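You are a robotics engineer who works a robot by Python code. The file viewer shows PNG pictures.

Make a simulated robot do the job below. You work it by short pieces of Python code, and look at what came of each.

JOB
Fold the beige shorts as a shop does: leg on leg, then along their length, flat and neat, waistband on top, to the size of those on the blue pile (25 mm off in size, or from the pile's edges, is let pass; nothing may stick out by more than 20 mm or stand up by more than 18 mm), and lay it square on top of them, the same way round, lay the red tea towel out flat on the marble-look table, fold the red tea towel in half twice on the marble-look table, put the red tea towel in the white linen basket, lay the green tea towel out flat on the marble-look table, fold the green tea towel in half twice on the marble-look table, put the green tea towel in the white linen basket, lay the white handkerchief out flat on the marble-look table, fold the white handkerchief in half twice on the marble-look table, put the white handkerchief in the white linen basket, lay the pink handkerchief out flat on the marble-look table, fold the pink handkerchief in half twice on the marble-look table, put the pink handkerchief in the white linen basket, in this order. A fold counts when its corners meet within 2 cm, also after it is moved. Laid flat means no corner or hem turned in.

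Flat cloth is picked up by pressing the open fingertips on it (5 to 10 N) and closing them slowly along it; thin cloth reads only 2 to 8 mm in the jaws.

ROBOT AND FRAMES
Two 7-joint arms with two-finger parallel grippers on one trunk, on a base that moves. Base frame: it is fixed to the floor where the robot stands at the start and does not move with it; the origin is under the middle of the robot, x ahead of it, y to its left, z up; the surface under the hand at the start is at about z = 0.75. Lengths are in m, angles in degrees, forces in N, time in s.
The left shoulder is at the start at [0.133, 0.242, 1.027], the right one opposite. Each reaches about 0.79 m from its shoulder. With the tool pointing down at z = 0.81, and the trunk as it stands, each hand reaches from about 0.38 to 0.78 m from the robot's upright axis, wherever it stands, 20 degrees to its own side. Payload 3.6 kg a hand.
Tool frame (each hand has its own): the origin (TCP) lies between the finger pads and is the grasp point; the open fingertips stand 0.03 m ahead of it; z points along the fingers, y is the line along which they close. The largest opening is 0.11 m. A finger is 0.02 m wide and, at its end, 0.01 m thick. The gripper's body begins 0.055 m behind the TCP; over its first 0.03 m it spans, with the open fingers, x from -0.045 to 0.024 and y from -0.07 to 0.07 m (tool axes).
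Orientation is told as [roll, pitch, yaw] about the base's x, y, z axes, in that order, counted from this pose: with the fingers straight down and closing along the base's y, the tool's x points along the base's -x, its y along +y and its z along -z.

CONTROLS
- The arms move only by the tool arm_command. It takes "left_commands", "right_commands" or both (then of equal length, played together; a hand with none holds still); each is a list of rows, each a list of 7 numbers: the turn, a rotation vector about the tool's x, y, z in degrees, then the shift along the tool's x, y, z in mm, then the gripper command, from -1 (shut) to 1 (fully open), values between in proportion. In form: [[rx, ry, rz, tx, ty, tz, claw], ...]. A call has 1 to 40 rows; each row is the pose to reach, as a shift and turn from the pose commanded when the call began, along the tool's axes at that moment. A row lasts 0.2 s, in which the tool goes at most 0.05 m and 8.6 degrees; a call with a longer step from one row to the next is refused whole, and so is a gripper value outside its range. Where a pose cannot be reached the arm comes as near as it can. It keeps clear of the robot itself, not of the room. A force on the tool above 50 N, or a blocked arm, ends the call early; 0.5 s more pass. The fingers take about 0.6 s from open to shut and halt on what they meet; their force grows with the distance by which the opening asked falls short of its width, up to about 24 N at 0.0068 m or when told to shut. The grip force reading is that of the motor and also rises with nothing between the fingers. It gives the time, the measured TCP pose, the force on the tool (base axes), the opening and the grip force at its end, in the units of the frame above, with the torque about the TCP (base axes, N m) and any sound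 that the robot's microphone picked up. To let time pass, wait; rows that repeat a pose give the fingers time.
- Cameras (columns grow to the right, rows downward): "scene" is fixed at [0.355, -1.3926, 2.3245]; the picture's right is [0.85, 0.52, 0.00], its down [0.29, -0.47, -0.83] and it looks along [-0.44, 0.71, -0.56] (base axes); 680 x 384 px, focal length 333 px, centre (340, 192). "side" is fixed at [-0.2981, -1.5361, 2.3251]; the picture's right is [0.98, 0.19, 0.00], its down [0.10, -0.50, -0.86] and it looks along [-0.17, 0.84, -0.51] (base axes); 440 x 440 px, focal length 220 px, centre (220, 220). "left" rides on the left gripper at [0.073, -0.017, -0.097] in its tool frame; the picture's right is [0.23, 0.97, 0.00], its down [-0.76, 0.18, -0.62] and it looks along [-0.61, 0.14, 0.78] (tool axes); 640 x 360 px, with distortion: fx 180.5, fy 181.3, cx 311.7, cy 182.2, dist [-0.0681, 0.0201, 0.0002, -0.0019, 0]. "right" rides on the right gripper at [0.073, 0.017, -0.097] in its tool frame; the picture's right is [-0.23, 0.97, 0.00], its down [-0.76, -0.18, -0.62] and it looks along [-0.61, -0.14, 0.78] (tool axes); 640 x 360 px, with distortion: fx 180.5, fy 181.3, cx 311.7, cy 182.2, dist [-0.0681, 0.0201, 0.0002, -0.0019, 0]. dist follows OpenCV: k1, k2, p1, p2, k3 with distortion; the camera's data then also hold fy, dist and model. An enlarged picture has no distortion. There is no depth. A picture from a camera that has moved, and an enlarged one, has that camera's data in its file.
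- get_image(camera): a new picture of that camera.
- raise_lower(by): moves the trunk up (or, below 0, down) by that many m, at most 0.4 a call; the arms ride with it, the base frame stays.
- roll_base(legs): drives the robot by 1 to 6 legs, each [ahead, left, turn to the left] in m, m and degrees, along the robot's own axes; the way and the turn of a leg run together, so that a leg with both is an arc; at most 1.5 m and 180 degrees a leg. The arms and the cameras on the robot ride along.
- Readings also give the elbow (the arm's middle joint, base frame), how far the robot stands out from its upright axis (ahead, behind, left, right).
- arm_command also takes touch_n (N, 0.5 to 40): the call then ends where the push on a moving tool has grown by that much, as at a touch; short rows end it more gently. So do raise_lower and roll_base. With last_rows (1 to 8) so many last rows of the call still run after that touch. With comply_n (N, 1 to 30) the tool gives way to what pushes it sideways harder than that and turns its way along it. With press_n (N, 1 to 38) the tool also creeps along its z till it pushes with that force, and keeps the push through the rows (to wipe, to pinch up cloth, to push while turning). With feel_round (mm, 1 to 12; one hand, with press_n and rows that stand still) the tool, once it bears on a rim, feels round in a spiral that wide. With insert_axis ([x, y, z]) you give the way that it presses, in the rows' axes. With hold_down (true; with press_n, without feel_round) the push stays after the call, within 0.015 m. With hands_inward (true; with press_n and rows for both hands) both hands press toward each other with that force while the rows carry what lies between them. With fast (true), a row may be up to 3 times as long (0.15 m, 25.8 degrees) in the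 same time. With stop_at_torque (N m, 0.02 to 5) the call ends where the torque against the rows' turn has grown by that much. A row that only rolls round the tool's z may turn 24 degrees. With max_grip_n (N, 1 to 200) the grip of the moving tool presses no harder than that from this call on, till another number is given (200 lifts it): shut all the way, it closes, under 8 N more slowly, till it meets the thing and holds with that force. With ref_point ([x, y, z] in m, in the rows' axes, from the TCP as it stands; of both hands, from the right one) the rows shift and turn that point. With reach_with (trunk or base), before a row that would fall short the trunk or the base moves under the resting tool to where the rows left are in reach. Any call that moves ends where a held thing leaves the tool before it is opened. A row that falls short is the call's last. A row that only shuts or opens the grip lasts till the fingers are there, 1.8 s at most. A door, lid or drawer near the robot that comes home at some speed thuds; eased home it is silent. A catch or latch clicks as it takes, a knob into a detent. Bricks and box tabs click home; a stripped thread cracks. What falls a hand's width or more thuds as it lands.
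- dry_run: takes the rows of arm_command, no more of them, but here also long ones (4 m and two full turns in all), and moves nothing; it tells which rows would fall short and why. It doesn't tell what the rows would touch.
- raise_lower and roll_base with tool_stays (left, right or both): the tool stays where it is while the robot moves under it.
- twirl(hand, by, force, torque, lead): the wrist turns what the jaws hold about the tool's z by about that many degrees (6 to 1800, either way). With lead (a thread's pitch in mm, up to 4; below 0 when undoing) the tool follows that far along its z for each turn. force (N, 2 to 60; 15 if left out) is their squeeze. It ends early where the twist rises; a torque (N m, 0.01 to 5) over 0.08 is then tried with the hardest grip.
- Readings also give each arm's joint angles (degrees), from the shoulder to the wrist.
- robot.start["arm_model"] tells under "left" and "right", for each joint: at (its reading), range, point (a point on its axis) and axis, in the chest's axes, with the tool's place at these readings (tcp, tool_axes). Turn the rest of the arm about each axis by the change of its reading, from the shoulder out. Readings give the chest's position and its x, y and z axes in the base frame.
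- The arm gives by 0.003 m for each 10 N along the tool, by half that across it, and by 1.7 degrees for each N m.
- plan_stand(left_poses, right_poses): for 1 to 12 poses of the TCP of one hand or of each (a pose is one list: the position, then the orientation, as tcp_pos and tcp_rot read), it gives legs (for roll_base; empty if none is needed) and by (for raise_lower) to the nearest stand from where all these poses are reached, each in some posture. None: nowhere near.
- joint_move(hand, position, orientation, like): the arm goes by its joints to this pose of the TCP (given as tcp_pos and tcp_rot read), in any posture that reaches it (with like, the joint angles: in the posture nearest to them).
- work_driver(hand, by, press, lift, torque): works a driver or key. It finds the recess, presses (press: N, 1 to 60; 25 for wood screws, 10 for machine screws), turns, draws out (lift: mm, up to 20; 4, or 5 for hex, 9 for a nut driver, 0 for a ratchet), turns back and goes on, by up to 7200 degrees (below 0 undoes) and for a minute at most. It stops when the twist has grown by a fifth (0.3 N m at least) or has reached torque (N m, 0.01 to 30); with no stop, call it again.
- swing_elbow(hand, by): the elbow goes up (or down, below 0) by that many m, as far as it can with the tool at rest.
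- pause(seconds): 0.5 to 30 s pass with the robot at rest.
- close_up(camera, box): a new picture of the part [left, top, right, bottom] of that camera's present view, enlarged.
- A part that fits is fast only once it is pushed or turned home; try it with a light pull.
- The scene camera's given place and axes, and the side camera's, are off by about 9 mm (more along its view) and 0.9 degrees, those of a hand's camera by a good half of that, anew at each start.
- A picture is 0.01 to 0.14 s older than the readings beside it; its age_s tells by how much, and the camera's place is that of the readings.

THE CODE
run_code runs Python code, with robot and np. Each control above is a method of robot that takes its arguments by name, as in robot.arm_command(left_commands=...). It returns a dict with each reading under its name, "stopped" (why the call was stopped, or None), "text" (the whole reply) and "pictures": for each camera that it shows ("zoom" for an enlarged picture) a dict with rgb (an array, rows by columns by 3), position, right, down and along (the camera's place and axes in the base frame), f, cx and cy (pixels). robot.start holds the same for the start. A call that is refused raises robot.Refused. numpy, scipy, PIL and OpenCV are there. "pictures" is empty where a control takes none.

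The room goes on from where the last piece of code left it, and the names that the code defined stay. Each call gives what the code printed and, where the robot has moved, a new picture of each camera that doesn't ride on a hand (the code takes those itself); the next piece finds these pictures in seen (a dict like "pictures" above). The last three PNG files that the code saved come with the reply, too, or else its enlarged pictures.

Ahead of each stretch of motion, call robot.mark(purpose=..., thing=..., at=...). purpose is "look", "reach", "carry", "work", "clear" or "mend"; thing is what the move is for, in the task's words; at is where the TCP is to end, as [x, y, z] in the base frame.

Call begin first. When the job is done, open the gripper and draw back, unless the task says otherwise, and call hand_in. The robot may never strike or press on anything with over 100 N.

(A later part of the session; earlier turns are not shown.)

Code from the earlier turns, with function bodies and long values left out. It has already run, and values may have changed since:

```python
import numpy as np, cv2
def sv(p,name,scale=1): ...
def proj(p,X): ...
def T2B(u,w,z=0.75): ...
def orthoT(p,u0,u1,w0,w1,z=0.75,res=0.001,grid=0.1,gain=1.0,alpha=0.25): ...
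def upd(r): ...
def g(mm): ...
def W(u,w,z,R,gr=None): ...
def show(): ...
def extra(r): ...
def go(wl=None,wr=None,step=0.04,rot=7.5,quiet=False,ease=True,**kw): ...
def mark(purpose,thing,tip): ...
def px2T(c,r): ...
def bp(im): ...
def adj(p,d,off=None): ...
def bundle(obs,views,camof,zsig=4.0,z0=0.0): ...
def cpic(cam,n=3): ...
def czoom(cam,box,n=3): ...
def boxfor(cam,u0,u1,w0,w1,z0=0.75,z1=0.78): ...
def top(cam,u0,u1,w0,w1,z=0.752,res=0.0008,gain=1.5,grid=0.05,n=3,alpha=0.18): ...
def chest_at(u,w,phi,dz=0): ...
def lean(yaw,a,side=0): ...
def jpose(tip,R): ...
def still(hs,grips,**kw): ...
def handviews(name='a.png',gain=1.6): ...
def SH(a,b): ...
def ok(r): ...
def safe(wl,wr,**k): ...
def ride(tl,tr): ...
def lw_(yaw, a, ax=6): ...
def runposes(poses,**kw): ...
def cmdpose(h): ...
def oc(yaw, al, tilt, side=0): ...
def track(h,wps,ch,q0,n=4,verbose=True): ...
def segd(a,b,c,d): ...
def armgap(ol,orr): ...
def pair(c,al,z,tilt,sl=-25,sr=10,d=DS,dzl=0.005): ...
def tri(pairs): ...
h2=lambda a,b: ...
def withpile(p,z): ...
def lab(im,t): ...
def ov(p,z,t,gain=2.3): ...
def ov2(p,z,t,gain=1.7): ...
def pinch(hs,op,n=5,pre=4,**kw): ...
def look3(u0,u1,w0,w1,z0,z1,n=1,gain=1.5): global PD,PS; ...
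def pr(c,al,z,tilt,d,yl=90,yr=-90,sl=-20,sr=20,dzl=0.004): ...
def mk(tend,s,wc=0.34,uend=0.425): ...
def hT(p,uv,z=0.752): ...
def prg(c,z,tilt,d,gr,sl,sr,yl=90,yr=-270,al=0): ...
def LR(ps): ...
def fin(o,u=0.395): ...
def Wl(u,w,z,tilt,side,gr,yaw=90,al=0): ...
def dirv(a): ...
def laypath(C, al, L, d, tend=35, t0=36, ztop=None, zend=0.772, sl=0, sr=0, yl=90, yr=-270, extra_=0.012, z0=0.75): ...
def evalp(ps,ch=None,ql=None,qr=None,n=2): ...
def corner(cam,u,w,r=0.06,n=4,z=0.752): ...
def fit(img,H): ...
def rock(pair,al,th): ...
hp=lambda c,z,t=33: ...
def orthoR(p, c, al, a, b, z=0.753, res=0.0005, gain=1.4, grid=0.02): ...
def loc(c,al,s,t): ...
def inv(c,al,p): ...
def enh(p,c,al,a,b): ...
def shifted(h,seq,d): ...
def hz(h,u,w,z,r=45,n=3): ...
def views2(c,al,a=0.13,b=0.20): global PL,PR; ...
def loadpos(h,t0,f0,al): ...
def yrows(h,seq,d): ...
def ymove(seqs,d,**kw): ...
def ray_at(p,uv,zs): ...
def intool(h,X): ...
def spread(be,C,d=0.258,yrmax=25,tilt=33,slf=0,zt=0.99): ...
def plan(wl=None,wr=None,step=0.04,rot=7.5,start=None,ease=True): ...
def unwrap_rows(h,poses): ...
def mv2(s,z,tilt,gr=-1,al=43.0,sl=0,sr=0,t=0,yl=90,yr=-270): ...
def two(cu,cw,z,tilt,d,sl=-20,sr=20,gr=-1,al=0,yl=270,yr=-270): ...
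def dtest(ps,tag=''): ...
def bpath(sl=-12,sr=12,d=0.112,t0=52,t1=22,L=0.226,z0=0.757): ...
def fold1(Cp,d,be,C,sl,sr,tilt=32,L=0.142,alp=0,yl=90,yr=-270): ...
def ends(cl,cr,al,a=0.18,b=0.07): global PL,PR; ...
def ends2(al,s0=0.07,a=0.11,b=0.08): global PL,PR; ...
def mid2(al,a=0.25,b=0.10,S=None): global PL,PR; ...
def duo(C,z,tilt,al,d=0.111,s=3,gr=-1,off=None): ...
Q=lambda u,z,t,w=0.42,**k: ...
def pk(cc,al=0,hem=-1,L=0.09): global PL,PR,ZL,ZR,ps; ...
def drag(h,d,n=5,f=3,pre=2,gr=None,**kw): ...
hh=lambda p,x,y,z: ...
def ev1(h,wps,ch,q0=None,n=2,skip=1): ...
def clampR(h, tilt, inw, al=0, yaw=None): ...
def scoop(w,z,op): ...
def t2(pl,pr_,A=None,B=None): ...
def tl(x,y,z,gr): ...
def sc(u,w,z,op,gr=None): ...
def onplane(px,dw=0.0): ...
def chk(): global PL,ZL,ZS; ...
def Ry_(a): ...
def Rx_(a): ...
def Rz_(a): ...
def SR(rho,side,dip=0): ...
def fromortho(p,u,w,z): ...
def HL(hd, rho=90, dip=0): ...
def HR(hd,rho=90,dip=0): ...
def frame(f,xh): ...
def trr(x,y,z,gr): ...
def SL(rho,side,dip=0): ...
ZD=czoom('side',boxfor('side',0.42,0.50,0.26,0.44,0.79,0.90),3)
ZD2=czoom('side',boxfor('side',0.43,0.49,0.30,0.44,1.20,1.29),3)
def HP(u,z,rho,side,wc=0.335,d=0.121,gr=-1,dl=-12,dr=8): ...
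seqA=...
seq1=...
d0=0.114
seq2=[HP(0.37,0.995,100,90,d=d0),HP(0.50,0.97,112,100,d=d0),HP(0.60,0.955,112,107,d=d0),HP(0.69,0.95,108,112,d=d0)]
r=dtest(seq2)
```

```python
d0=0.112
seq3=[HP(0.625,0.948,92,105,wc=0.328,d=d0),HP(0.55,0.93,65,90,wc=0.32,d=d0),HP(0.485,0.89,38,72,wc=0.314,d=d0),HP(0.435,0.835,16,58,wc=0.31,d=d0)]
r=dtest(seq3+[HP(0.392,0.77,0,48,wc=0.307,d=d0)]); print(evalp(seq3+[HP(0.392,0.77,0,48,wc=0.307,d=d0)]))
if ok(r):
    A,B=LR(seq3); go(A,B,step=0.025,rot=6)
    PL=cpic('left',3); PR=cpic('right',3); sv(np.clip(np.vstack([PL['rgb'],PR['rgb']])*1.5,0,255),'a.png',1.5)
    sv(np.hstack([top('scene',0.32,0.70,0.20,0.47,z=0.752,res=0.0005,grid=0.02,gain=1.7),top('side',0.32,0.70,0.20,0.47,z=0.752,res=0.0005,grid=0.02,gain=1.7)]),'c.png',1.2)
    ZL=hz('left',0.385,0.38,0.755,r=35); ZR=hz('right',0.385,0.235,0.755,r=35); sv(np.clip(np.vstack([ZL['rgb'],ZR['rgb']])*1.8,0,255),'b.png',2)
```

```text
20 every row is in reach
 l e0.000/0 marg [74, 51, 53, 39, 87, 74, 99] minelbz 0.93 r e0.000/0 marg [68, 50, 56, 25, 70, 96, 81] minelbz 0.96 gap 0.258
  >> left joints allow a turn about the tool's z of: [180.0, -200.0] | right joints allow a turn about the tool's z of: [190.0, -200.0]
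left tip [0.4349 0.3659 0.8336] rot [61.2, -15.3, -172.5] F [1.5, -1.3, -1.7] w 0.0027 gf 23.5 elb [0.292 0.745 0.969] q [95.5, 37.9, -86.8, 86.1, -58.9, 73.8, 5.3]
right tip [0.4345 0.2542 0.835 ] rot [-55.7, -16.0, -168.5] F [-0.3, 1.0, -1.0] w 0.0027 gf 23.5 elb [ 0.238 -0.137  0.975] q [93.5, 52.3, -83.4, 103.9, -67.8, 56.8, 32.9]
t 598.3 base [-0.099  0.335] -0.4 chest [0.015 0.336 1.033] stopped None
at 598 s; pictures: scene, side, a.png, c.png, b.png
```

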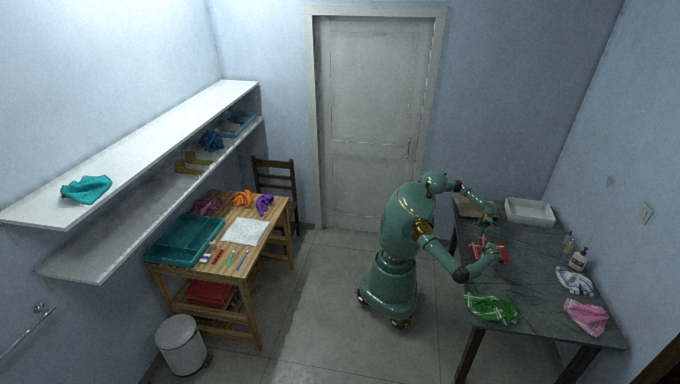

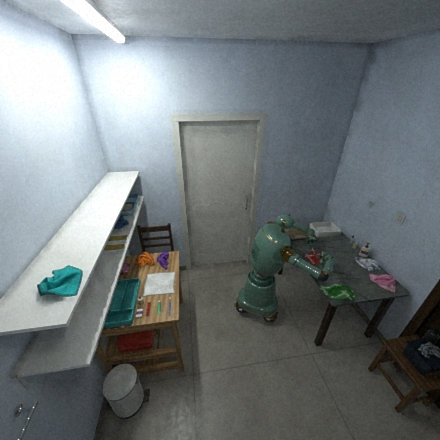

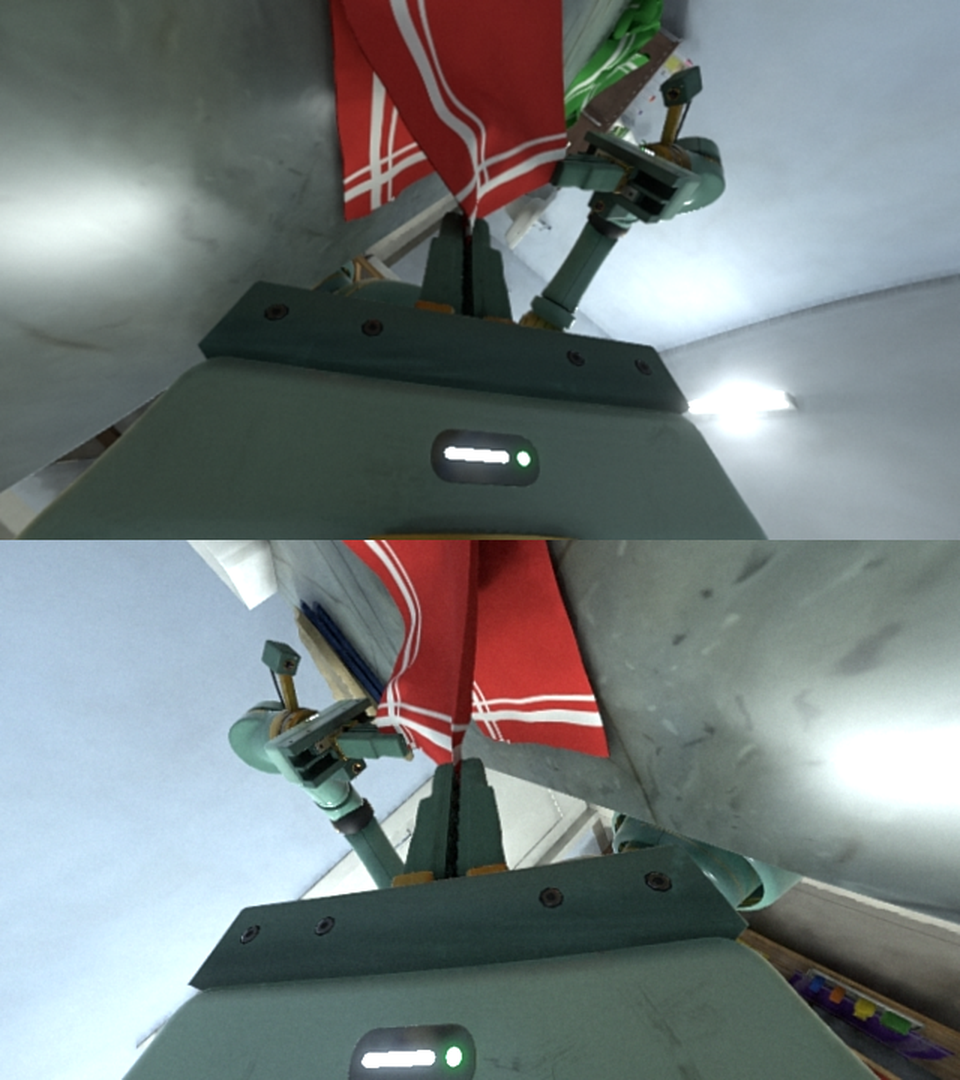

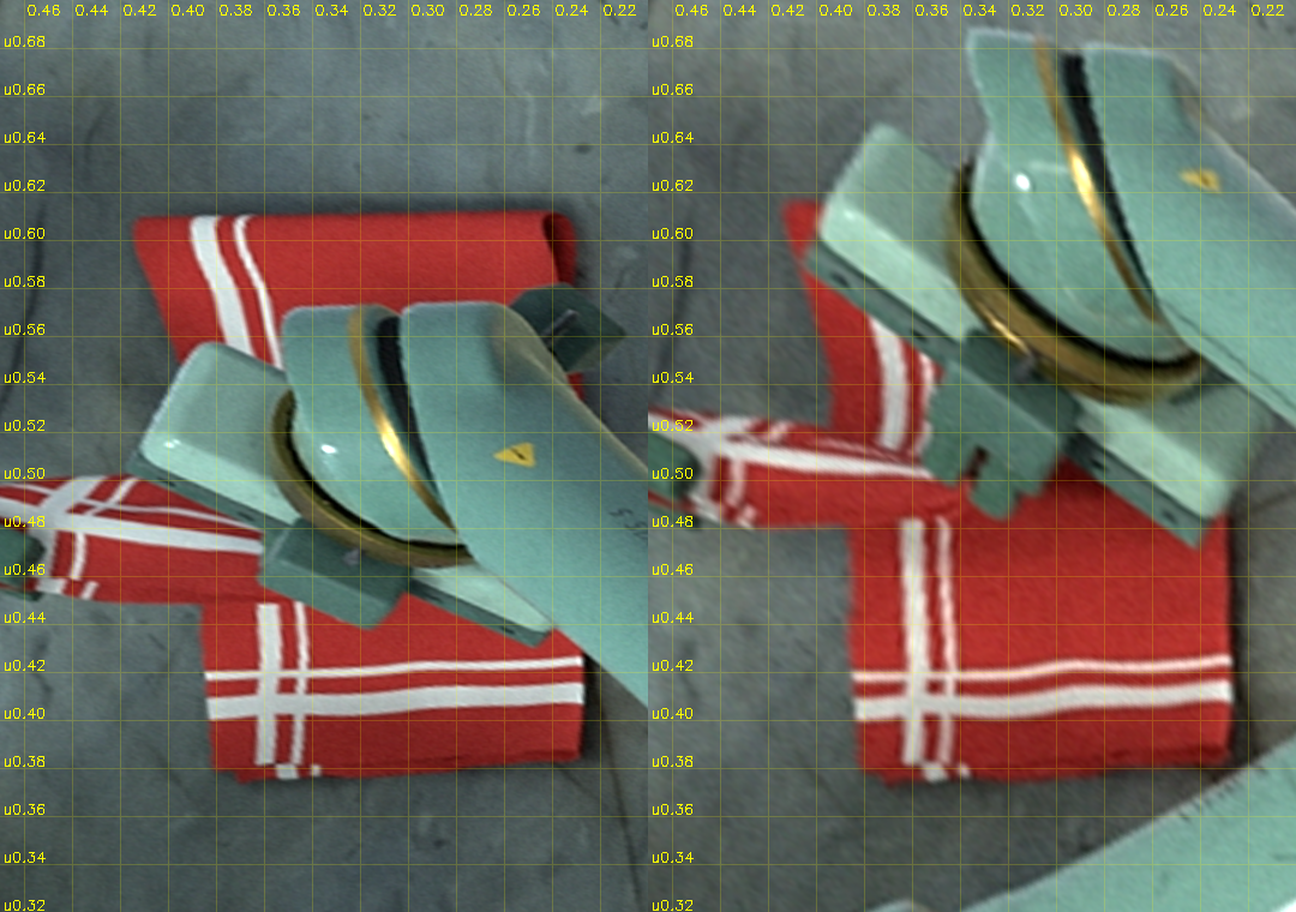

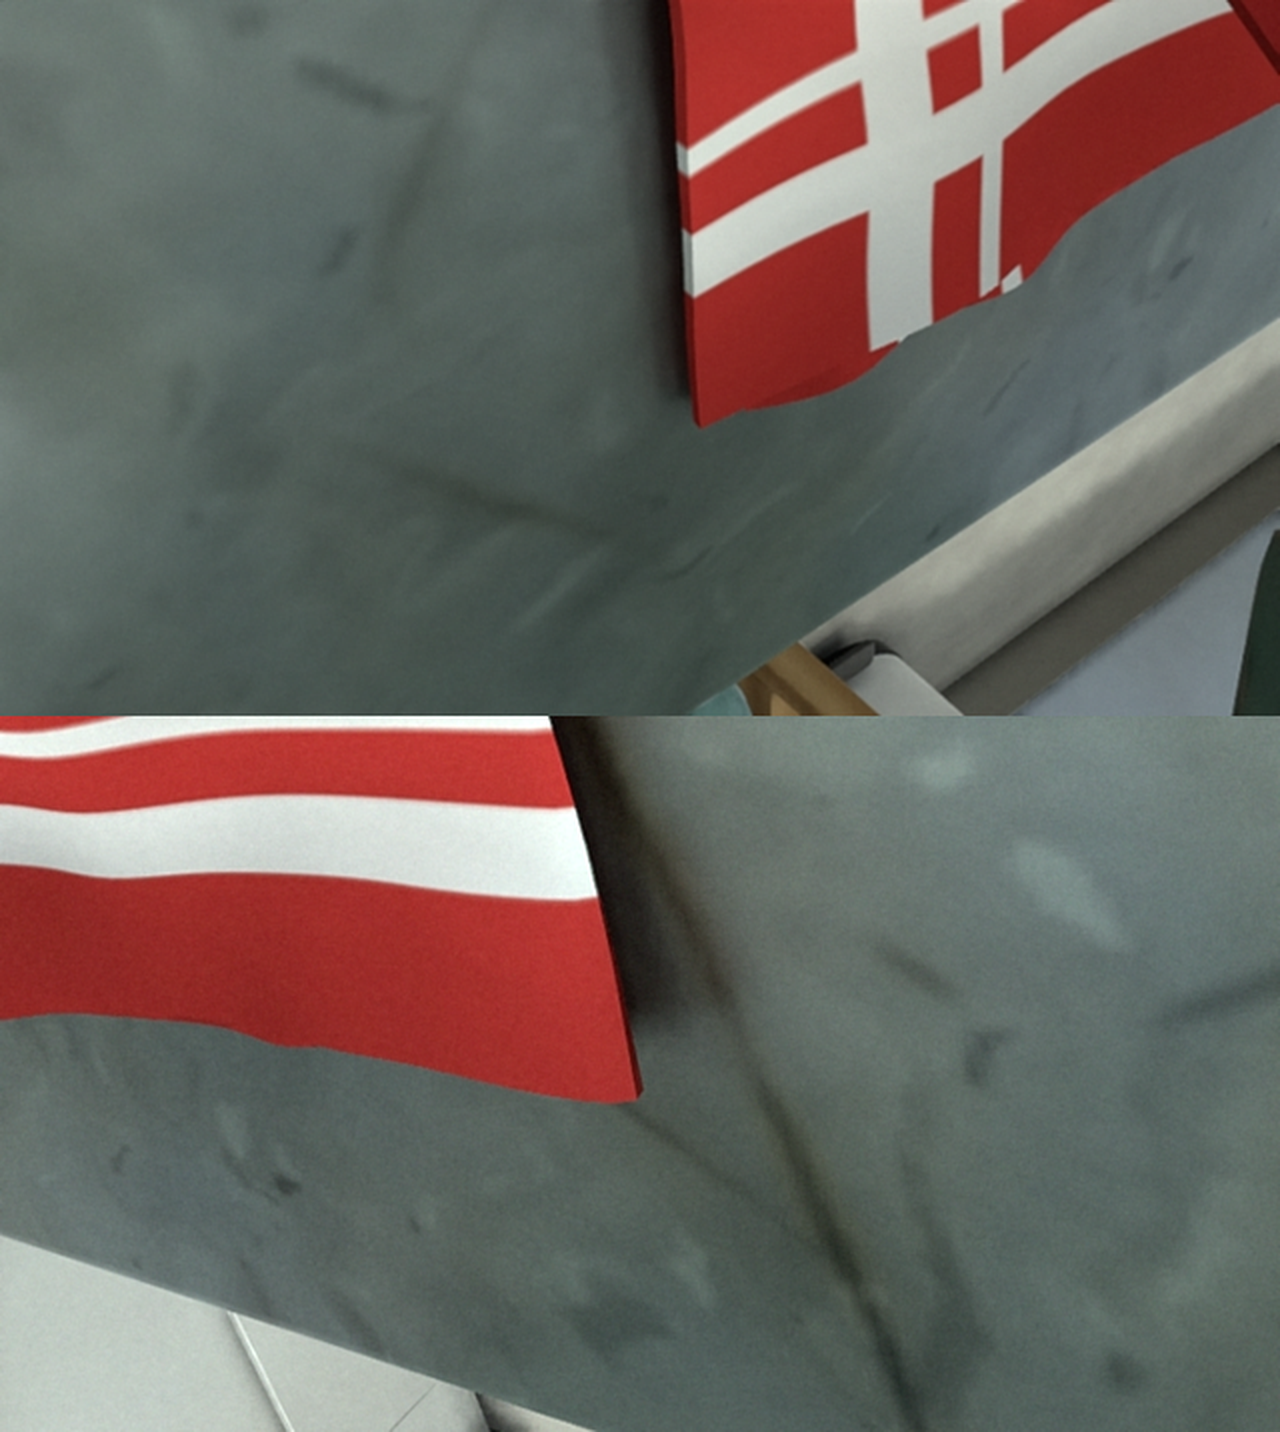

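```python
ZS=czoom('scene',boxfor('scene',0.36,0.43,0.21,0.40,0.75,0.77),5)
def fo(p,u,w,z=0.752): return (p,proj(p,T2B(u,w,z)))
print('T',tri([(ZL,h2(700,425)),fo(ZS,0.3795,0.3815)]),[np.round(hT(ZL,(700,425),z),4) for z in(0.752,0.756,0.760)])
print('tube',tri([(ZR,h2(640,1098-716)),fo(ZS,0.383,0.229)]),[np.round(hT(ZR,(640,1098-716),z),4) for z in(0.750,0.754,0.758)])
print('edge L',[np.round(hT(ZL,(1100,440),z),4) for z in(0.748,0.752,0.756)],'edge R',[np.round(hT(ZR,(300,1330-716),z),4) for z in(0.746,0.75,0.754)])
sv(np.clip(ZS['rgb']*1.8,0,255),'a.png',2)
```

```text
T (array([0.3776, 0.3768, 0.7567]), array([0.7, 0.7])) [array([0.3691, 0.3729, 0.752 ]), array([0.3755, 0.3763, 0.756 ]), array([0.3819, 0.3798, 0.76  ])]
tube (array([0.3834, 0.2324, 0.7522]), array([2.5, 2.5])) [array([0.3791, 0.2379, 0.75  ]), array([0.3832, 0.2342, 0.754 ]), array([0.3874, 0.2304, 0.758 ])]
edge L [array([0.2977, 0.2847, 0.748 ]), array([0.3064, 0.2912, 0.752 ]), array([0.3151, 0.2976, 0.756 ])] edge R [array([0.3129, 0.315 , 0.746 ]), array([0.3191, 0.3089, 0.75  ]), array([0.3253, 0.3027, 0.754 ])]
at 598 s; pictures: a.png
```

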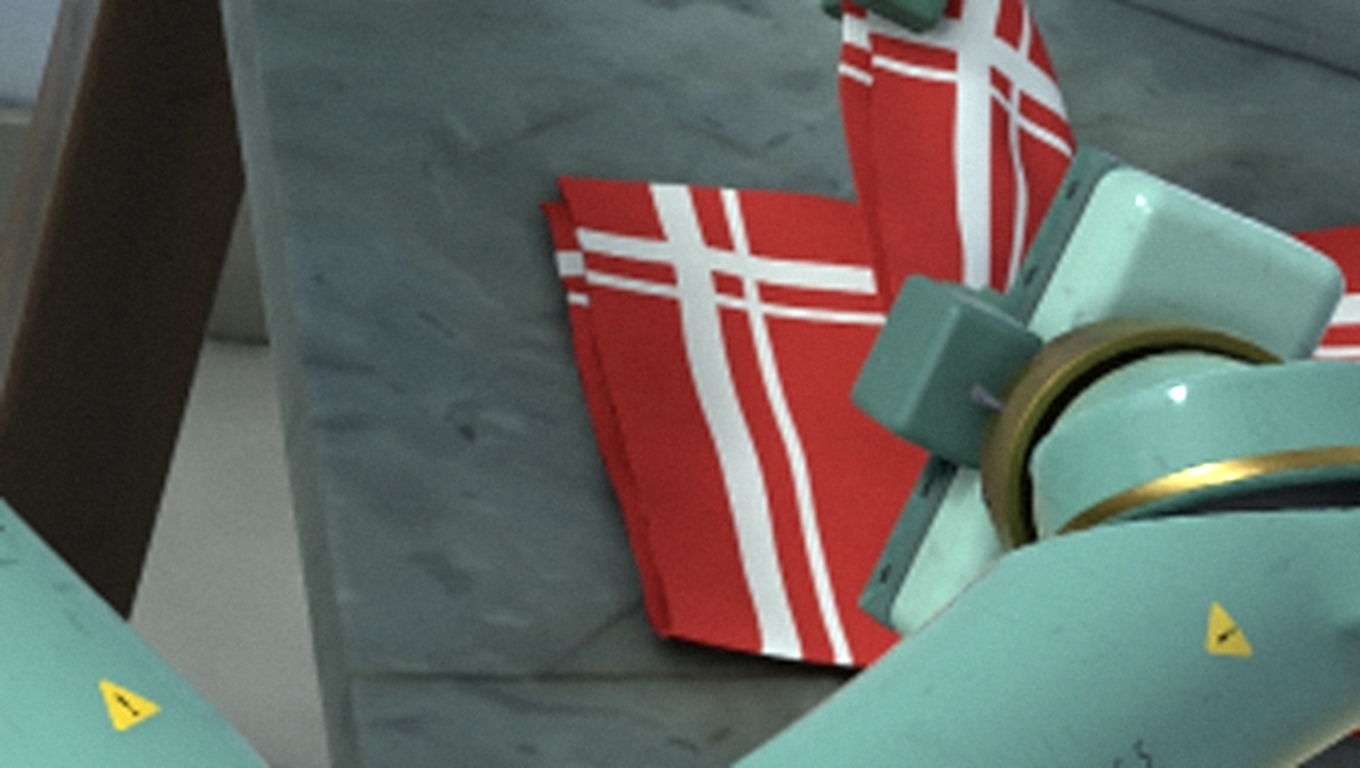

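```python
def HQ(pl,pr_,rho,side,gr=-1,dl=-12,dr=8): return (W(*pl,Ry_(rho)@Rz_(dl)@oc(180,0,0,-side),gr),W(*pr_,Ry_(rho)@Rz_(-dr)@oc(-180,0,0,side),gr))
A,B=LR([HQ((0.402,0.359,0.805),(0.408,0.249,0.803),6,52),HQ((0.385,0.3555,0.776),(0.393,0.2465,0.771),0,49)]); go(A,B,step=0.012,rot=4)
ZL=hz('left',0.385,0.37,0.76,r=40); ZR=hz('right',0.39,0.24,0.757,r=40); sv(np.clip(np.vstack([ZL['rgb'],ZR['rgb']])*1.8,0,255),'b.png',2)
ZS=czoom('scene',boxfor('scene',0.36,0.62,0.21,0.40,0.75,0.77),4); sv(np.clip(ZS['rgb']*1.8,0,255),'a.png',2)
ZD=czoom('side',boxfor('side',0.36,0.62,0.21,0.40,0.75,0.77),4); sv(np.clip(ZD['rgb']*1.8,0,255),'c.png',2)
```

```text
>> left joints allow a turn about the tool's z of: [190.0, -210.0] | right joints allow a turn about the tool's z of: [190.0, -210.0]
left tip [0.3856 0.355  0.7758] rot [48.9, -0.3, -171.8] F [0.8, -0.1, -1.1] w 0.0027 gf 24.6 elb [0.28  0.765 0.974] q [96.7, 42.5, -94.6, 107.1, -77.2, 52.1, 21.7]
right tip [0.3934 0.2467 0.7705] rot [-49.0, 0.1, -168.0] F [-0.3, 0.2, -0.7] w 0.0027 gf 24.0 elb [ 0.213 -0.155  0.971] q [91.8, 57.7, -91.8, 118.9, -91.0, 41.7, 44.8]
t 600.3 base [-0.099  0.335] -0.4 chest [0.015 0.336 1.033] stopped None
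at 600 s; pictures: scene, side, b.png, a.png, c.png
```

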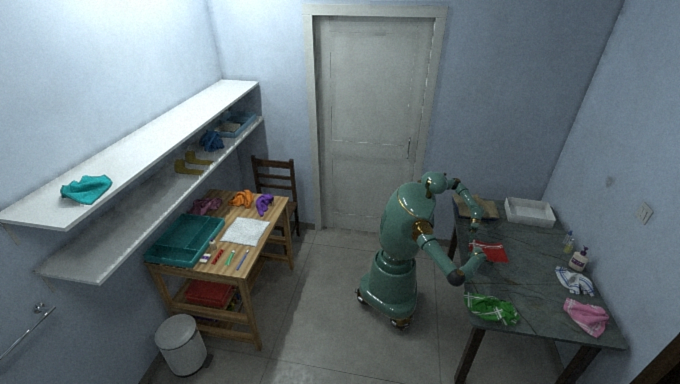

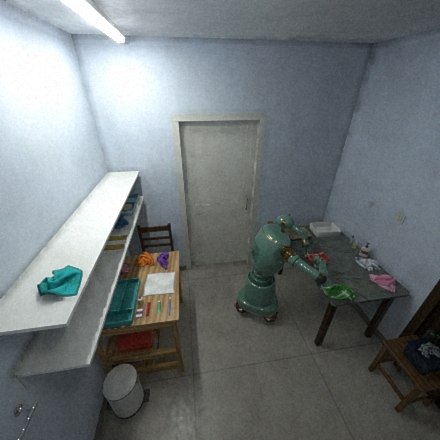

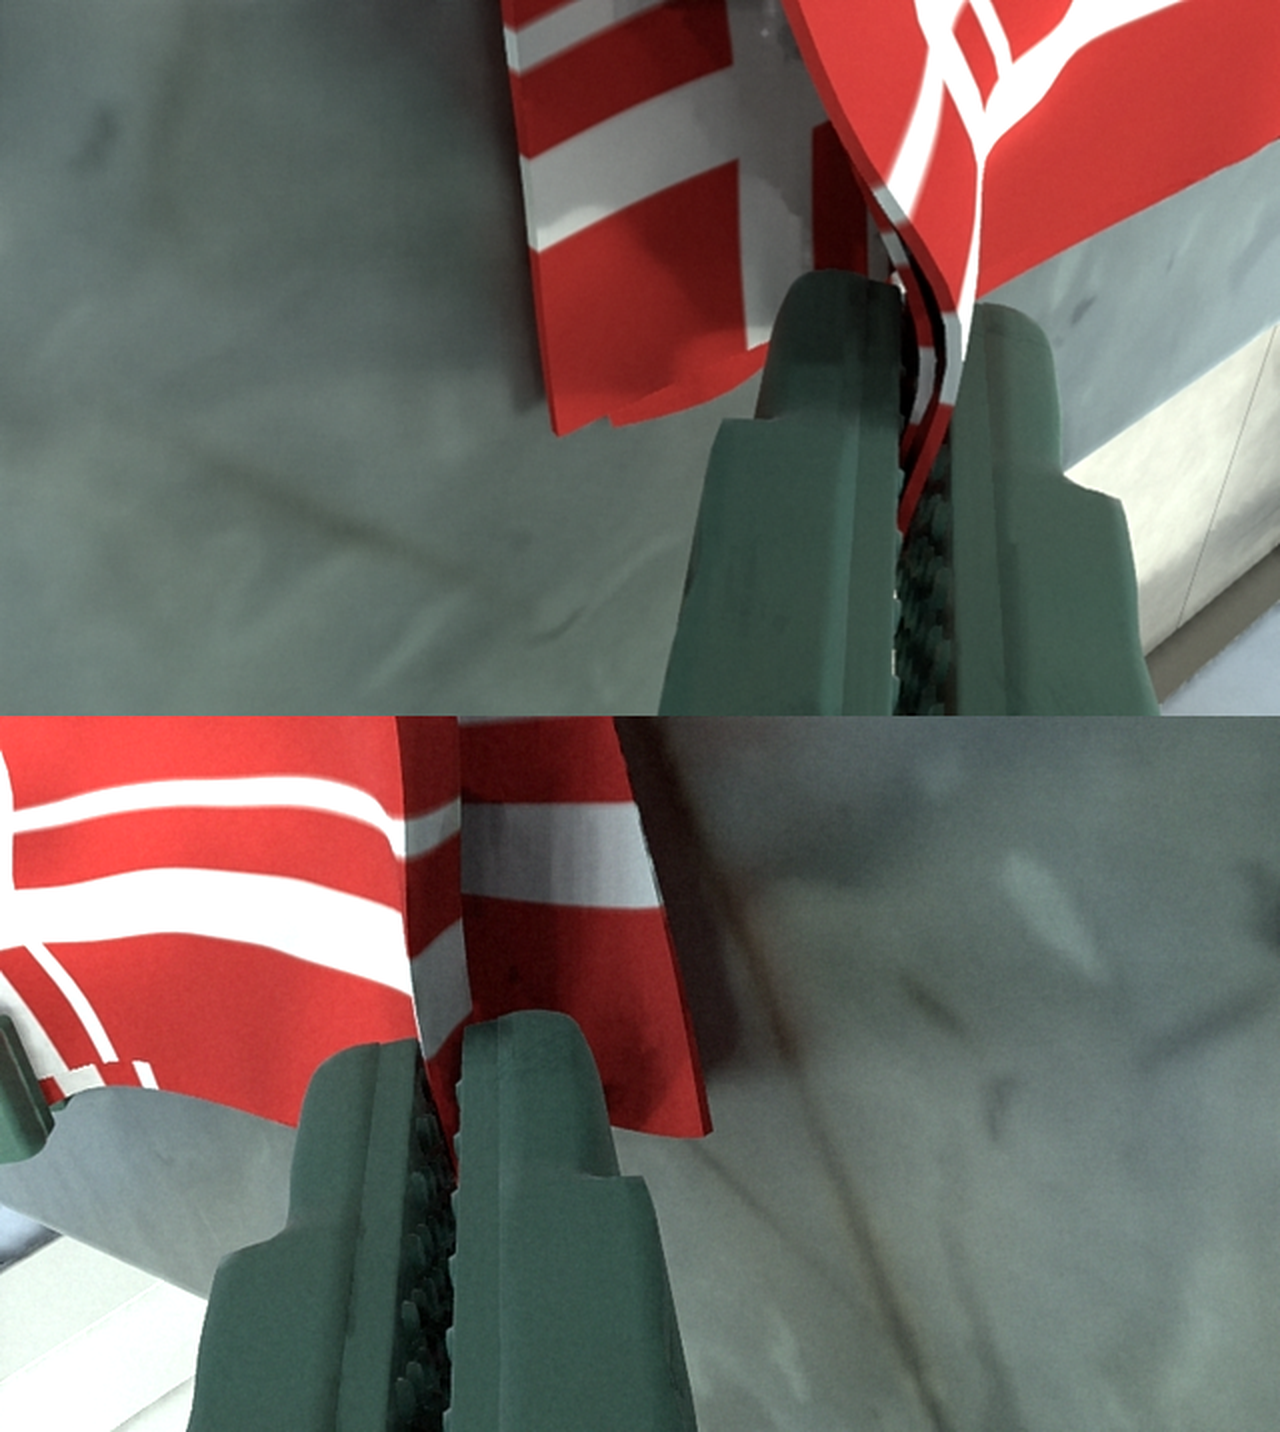

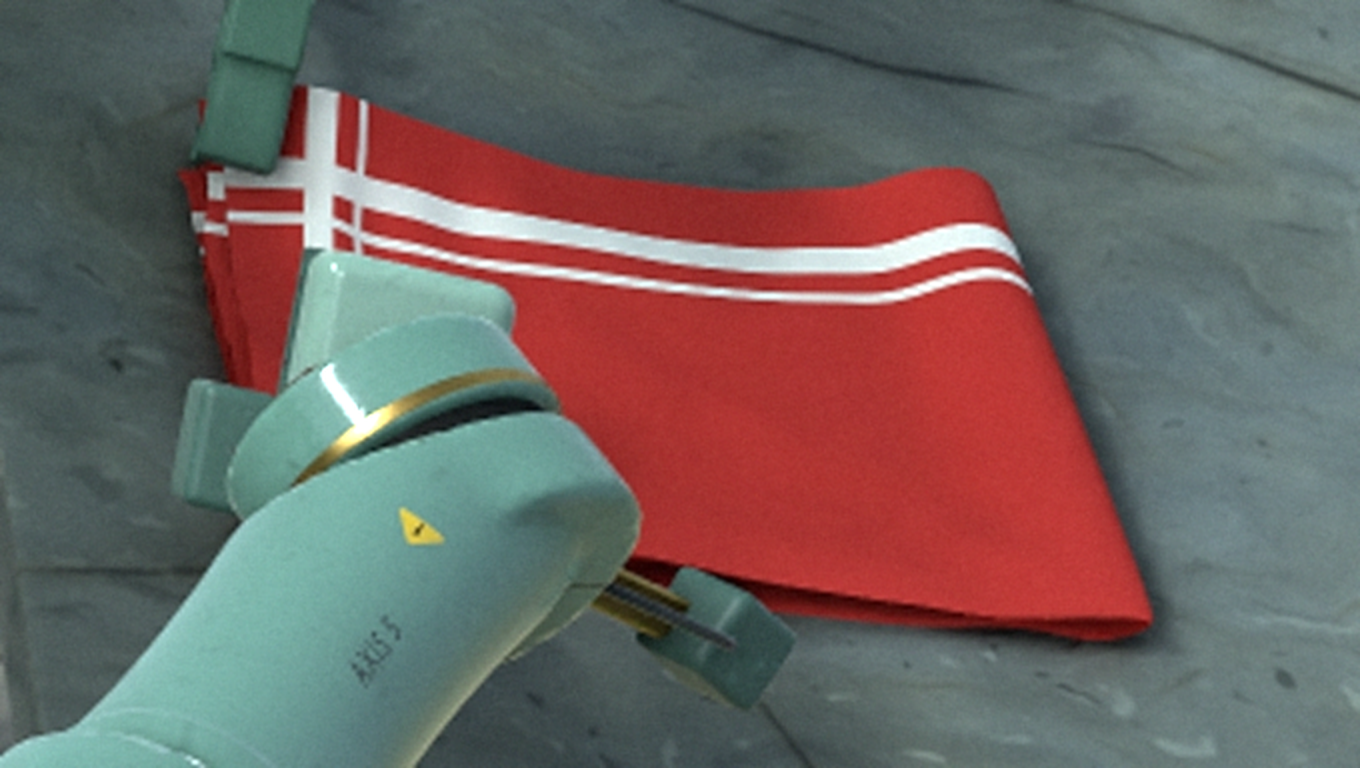

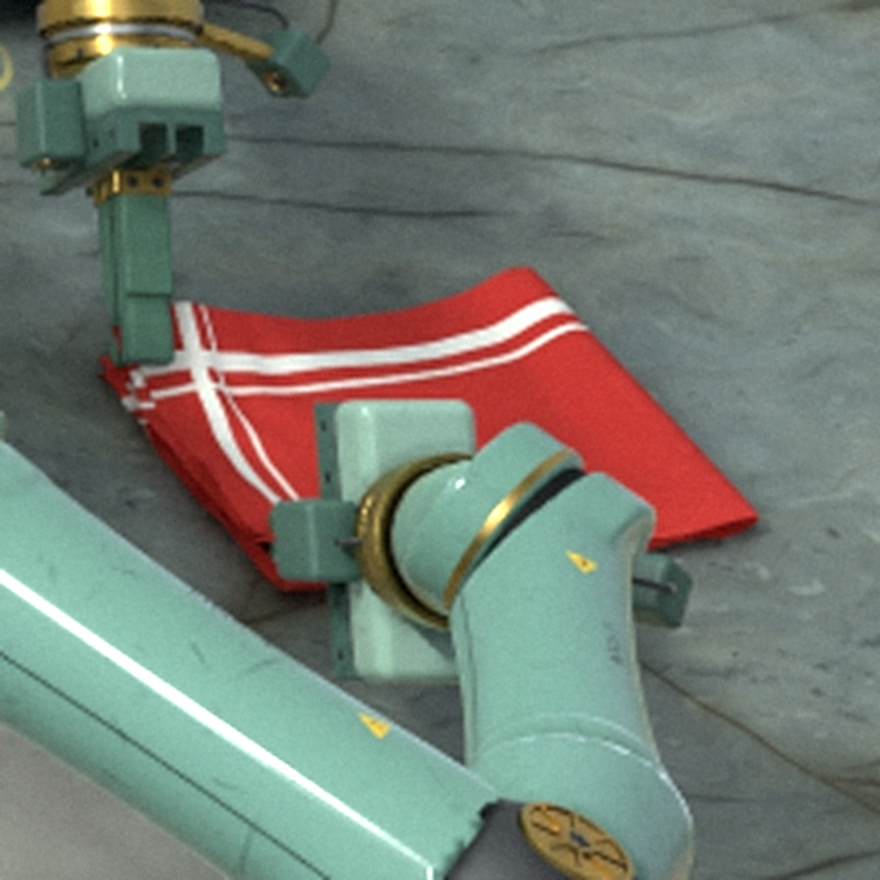

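```python
print('lower T',hT(ZL,(557,434),0.757),hT(ZL,(557,434),0.755),'S',hT(ZL,(610,426),0.755),' S by scene',hT(ZS,(178,171),0.751),'S wide',hT(ZS,(192,218),0.751))
for z in(0.770,0.774): print(z,'held inner wide',hT(ZS,(208,185),z),'outer wide',hT(ZS,(224,180),z),'finger tip edge',hT(ZS,(235,166),z+0.004))
print('held corner scene',hT(ZS,(201,100),0.785))
print('lower tube R',hT(ZR,(710,1133-716),0.753),'held tube wide near edge',[np.round(hT(ZR,(432,1050-716),z),4) for z in(0.775,0.78,0.785)],'lower wide near edge',hT(ZR,(660,907-716),0.754))
```

```text
lower T [0.38001891 0.37916489 0.757     ] [0.3778581  0.37771166 0.755     ] S [0.37532899 0.37144316 0.755     ]  S by scene [0.3745564  0.37163182 0.751     ] S wide [0.37630817 0.35252413 0.751     ]
0.77 held inner wide [0.37589963 0.34562886 0.77      ] outer wide [0.38051785 0.34860896 0.77      ] finger tip edge [0.38283616 0.35051272 0.774     ]
0.774 held inner wide [0.3745632  0.34105557 0.774     ] outer wide [0.37916957 0.34402802 0.774     ] finger tip edge [0.38147844 0.34591509 0.778     ]
held corner scene [0.37286594 0.36384616 0.785     ]
lower tube R [0.38317027 0.23618319 0.753     ] held tube wide near edge [array([0.4028, 0.242 , 0.775 ]), array([0.4065, 0.2333, 0.78  ]), array([0.4101, 0.2247, 0.785 ])] lower wide near edge [0.40652641 0.23321353 0.754     ]
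at 600 s; pictures: none, as the robot has not moved
```

```python
A,B=LR([HQ((0.3865,0.3595,0.7745),(0.3945,0.248,0.770),0,49)]); go(A,B,step=0.004,quiet=True)
mark('clear','red tea towel',(0.40,0.30,0.85))
still(['left','right'],[g(13)])
ps=[HQ((0.388,0.372,0.777),(0.393,0.236,0.773),0,49,gr=g(13)),HQ((0.392,0.392,0.782),(0.391,0.217,0.778),0,49,gr=g(14)),HQ((0.40,0.41,0.81),(0.395,0.20,0.805),0,40,gr=g(24)),HQ((0.41,0.41,0.85),(0.40,0.20,0.845),0,18,gr=g(40),dl=-5,dr=10)]
A,B=LR(ps); go(A,B,step=0.015,rot=6)
PL=cpic('left',3); PR=cpic('right',3)
ZL=hz('left',0.385,0.37,0.76,r=35); ZR=hz('right',0.39,0.24,0.757,r=35); sv(np.clip(np.vstack([ZL['rgb'],ZR['rgb']])*1.8,0,255),'b.png',2)
ZS=czoom('scene',boxfor('scene',0.36,0.62,0.21,0.40,0.75,0.77),4); sv(np.clip(ZS['rgb']*1.8,0,255),'a.png',2)
ZD=czoom('side',boxfor('side',0.36,0.62,0.21,0.40,0.75,0.77),4); sv(np.clip(ZD['rgb']*1.8,0,255),'c.png',2)
```

```text
>> left joints allow a turn about the tool's z of: [190.0, -210.0] | right joints allow a turn about the tool's z of: [190.0, -210.0]
  >> left_mean force: [0.85, -0.39, -1.09] | right_mean force: [-0.4, 0.57, -0.81] | left joints allow a turn about the tool's z of: [190.0, -210.0] | right joints allow a turn about the tool's z of: [190.0, -210.0]
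  >> left joints allow a turn about the tool's z of: [210.0, -130.0] | right joints allow a turn about the tool's z of: [120.0, -220.0]
left tip [0.4093 0.4104 0.8501] rot [17.7, 0.2, -164.9] F [-0.3, 0.4, -0.6] w 0.0386 gf 0.0 elb [0.294 0.739 1.094] q [124.6, 36.5, -103.6, 109.6, -93.6, 77.9, 42.1]
right tip [0.4    0.1997 0.8454] rot [-17.8, 0.1, -170.1] F [-0.2, 0.6, -1.0] w 0.0386 gf 0.0 elb [ 0.254 -0.123  1.065] q [119.1, 48.8, -97.2, 118.2, -103.8, 83.0, 53.9]
t 604.2 base [-0.099  0.335] -0.4 chest [0.015 0.336 1.033] stopped None
at 604 s; pictures: scene, side, b.png, a.png, c.png
```

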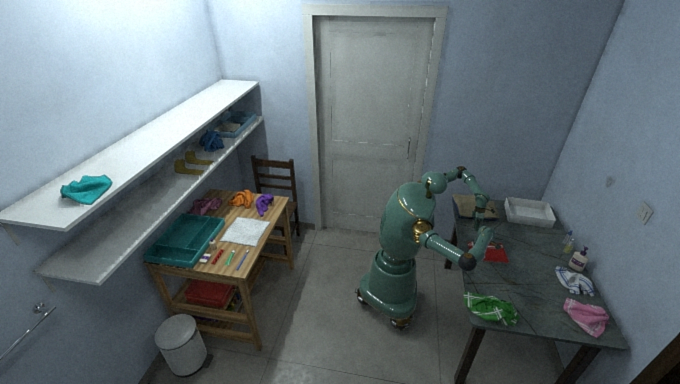

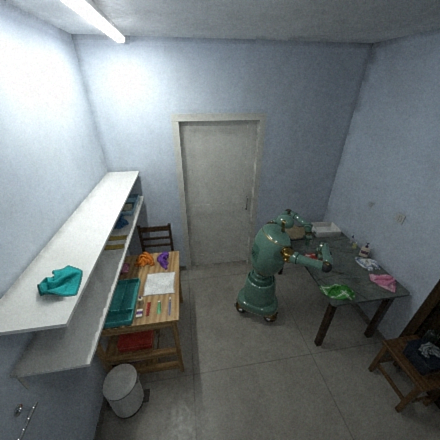

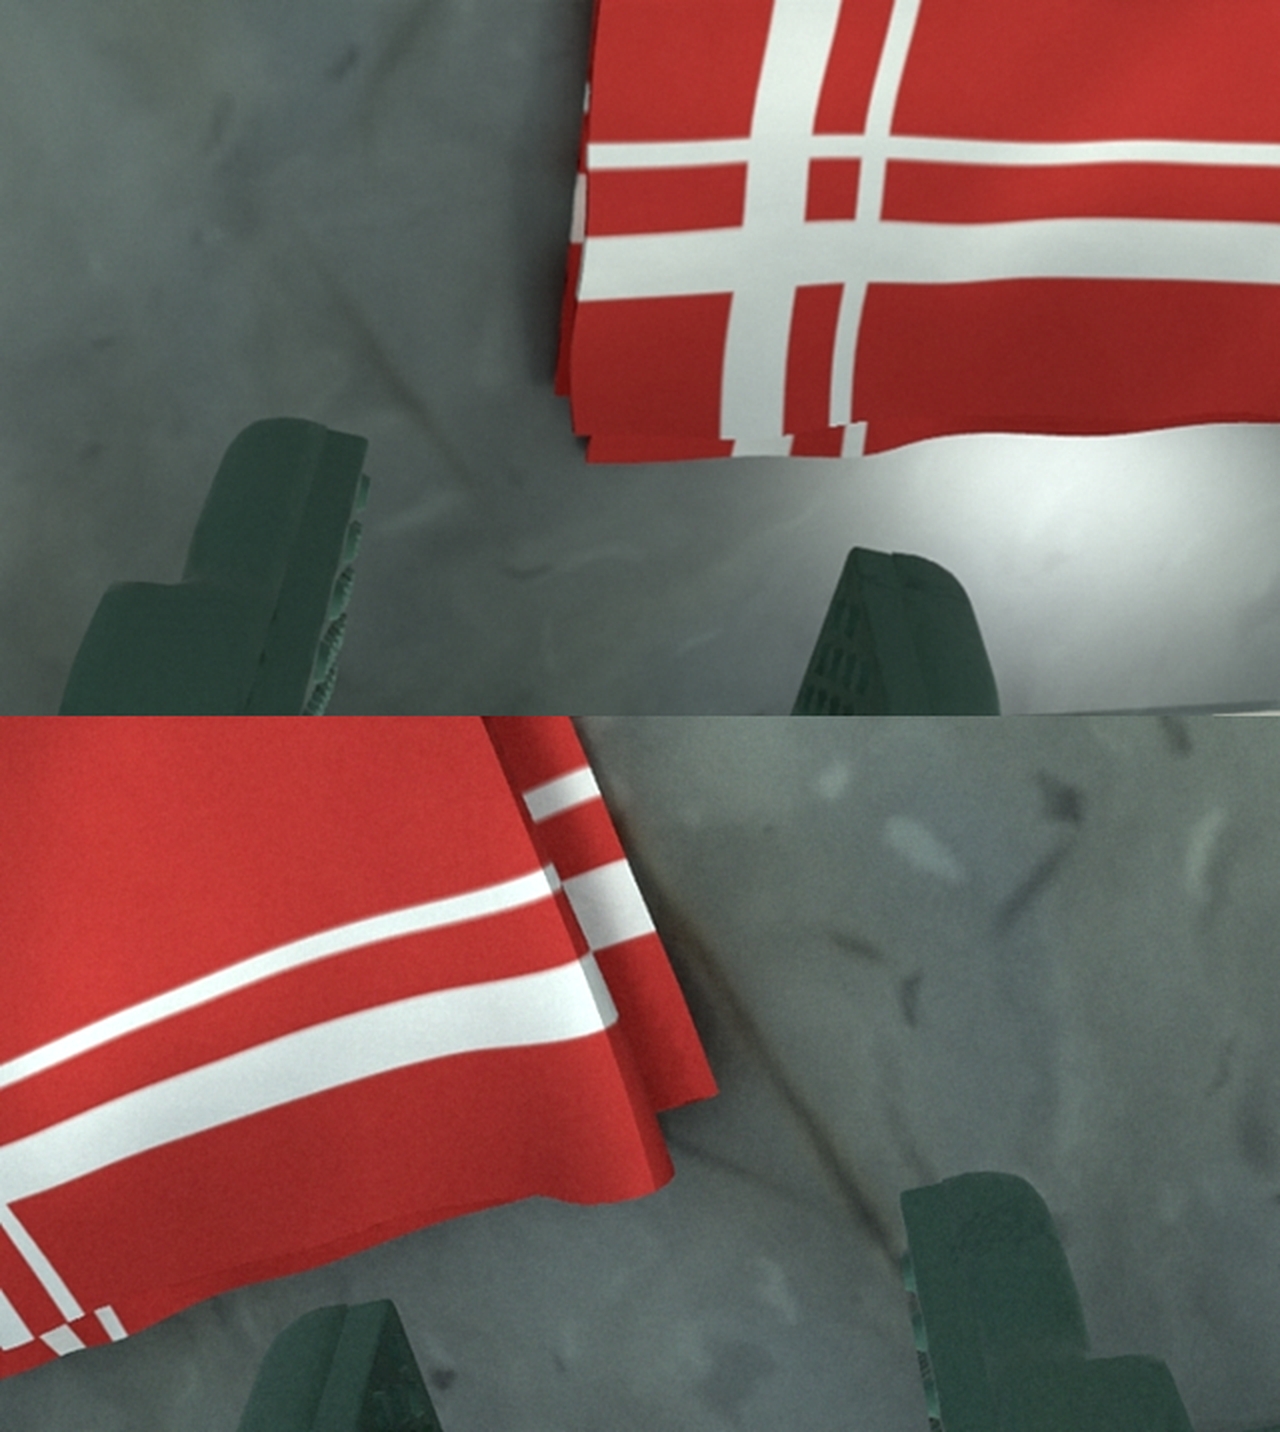

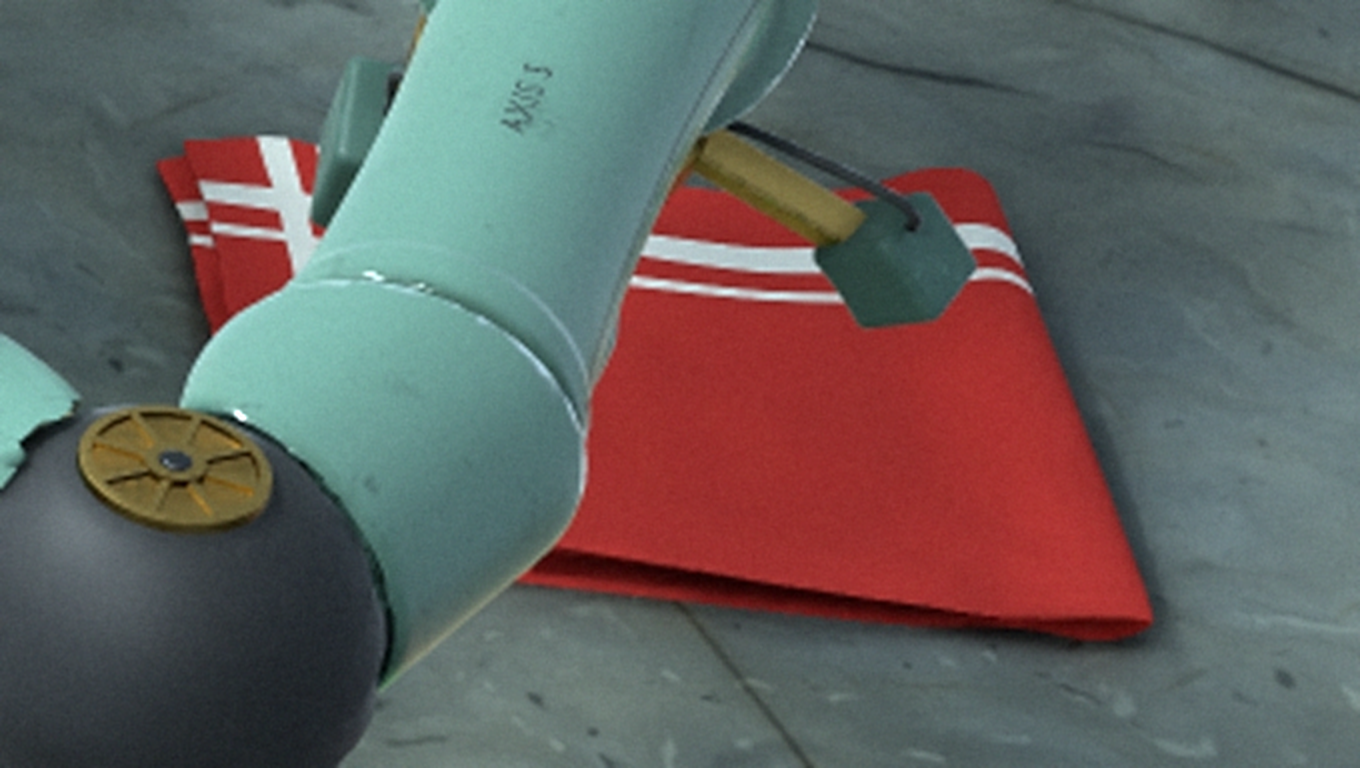

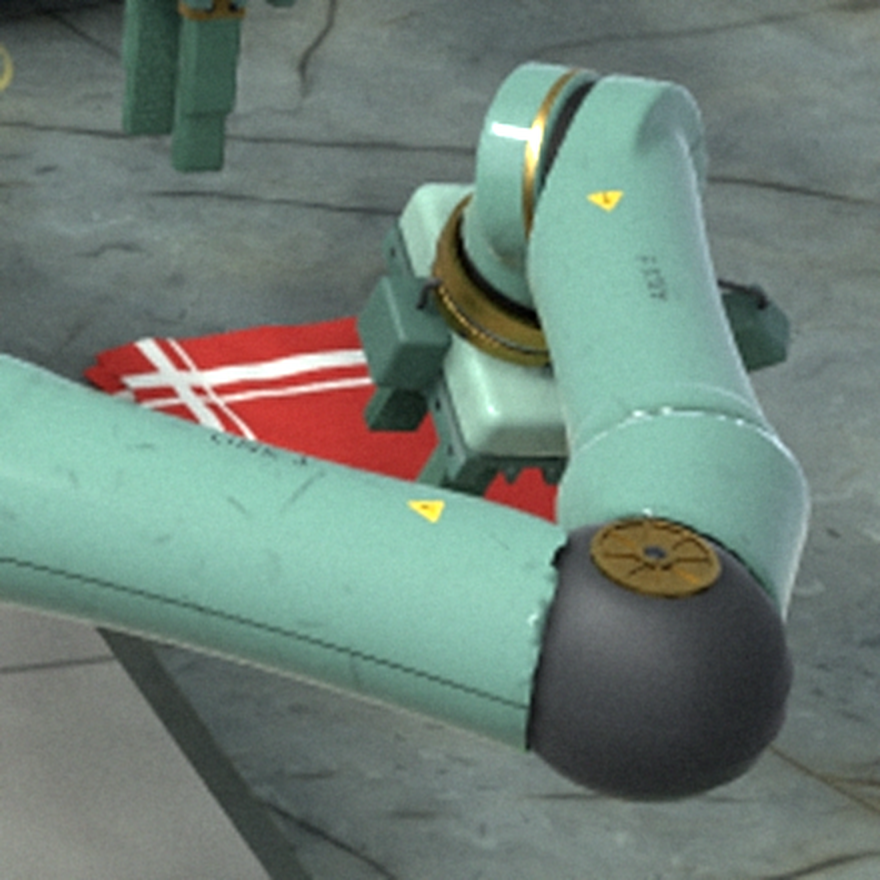

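```python
c1=tri([(ZL,h2(573,434)),(ZS,h2(184,141))]); c2=tri([(ZL,h2(587,462)),(ZS,h2(158,161))]); print(c1,c2)
c3=hT(ZL,(555,393),0.756); print(c3, 'S earlier (0.3745,0.3715)')
print('tubes',hT(ZR,(718,1092-716),0.753),[np.round(hT(ZR,(672,1176-716),z),4) for z in(0.757,0.762,0.767)])
print('far',hT(ZS,(1150,625),0.752),hT(ZS,(975,172),0.768))
sv(orthoT(PL,0.35,0.50,0.21,0.41,z=0.758,res=0.0003,grid=0.01,gain=1.5),'a.png',1.5)
sv(orthoT(PR,0.35,0.50,0.21,0.41,z=0.757,res=0.0003,grid=0.01,gain=1.5),'b.png',1.5)
```

```text
(array([0.3751, 0.3773, 0.7578]), array([0.4, 0.4])) (array([0.3684, 0.3727, 0.7531]), array([0.5, 0.5]))
[0.37980038 0.38019054 0.756     ] S earlier (0.3745,0.3715)
tubes [0.38535024 0.23266432 0.753     ] [array([0.3775, 0.2417, 0.757 ]), array([0.3795, 0.239 , 0.762 ]), array([0.3816, 0.2363, 0.767 ])]
far [0.60795564 0.2402583  0.752     ] [0.58802457 0.39573839 0.768     ]
at 604 s; pictures: a.png, b.png
```

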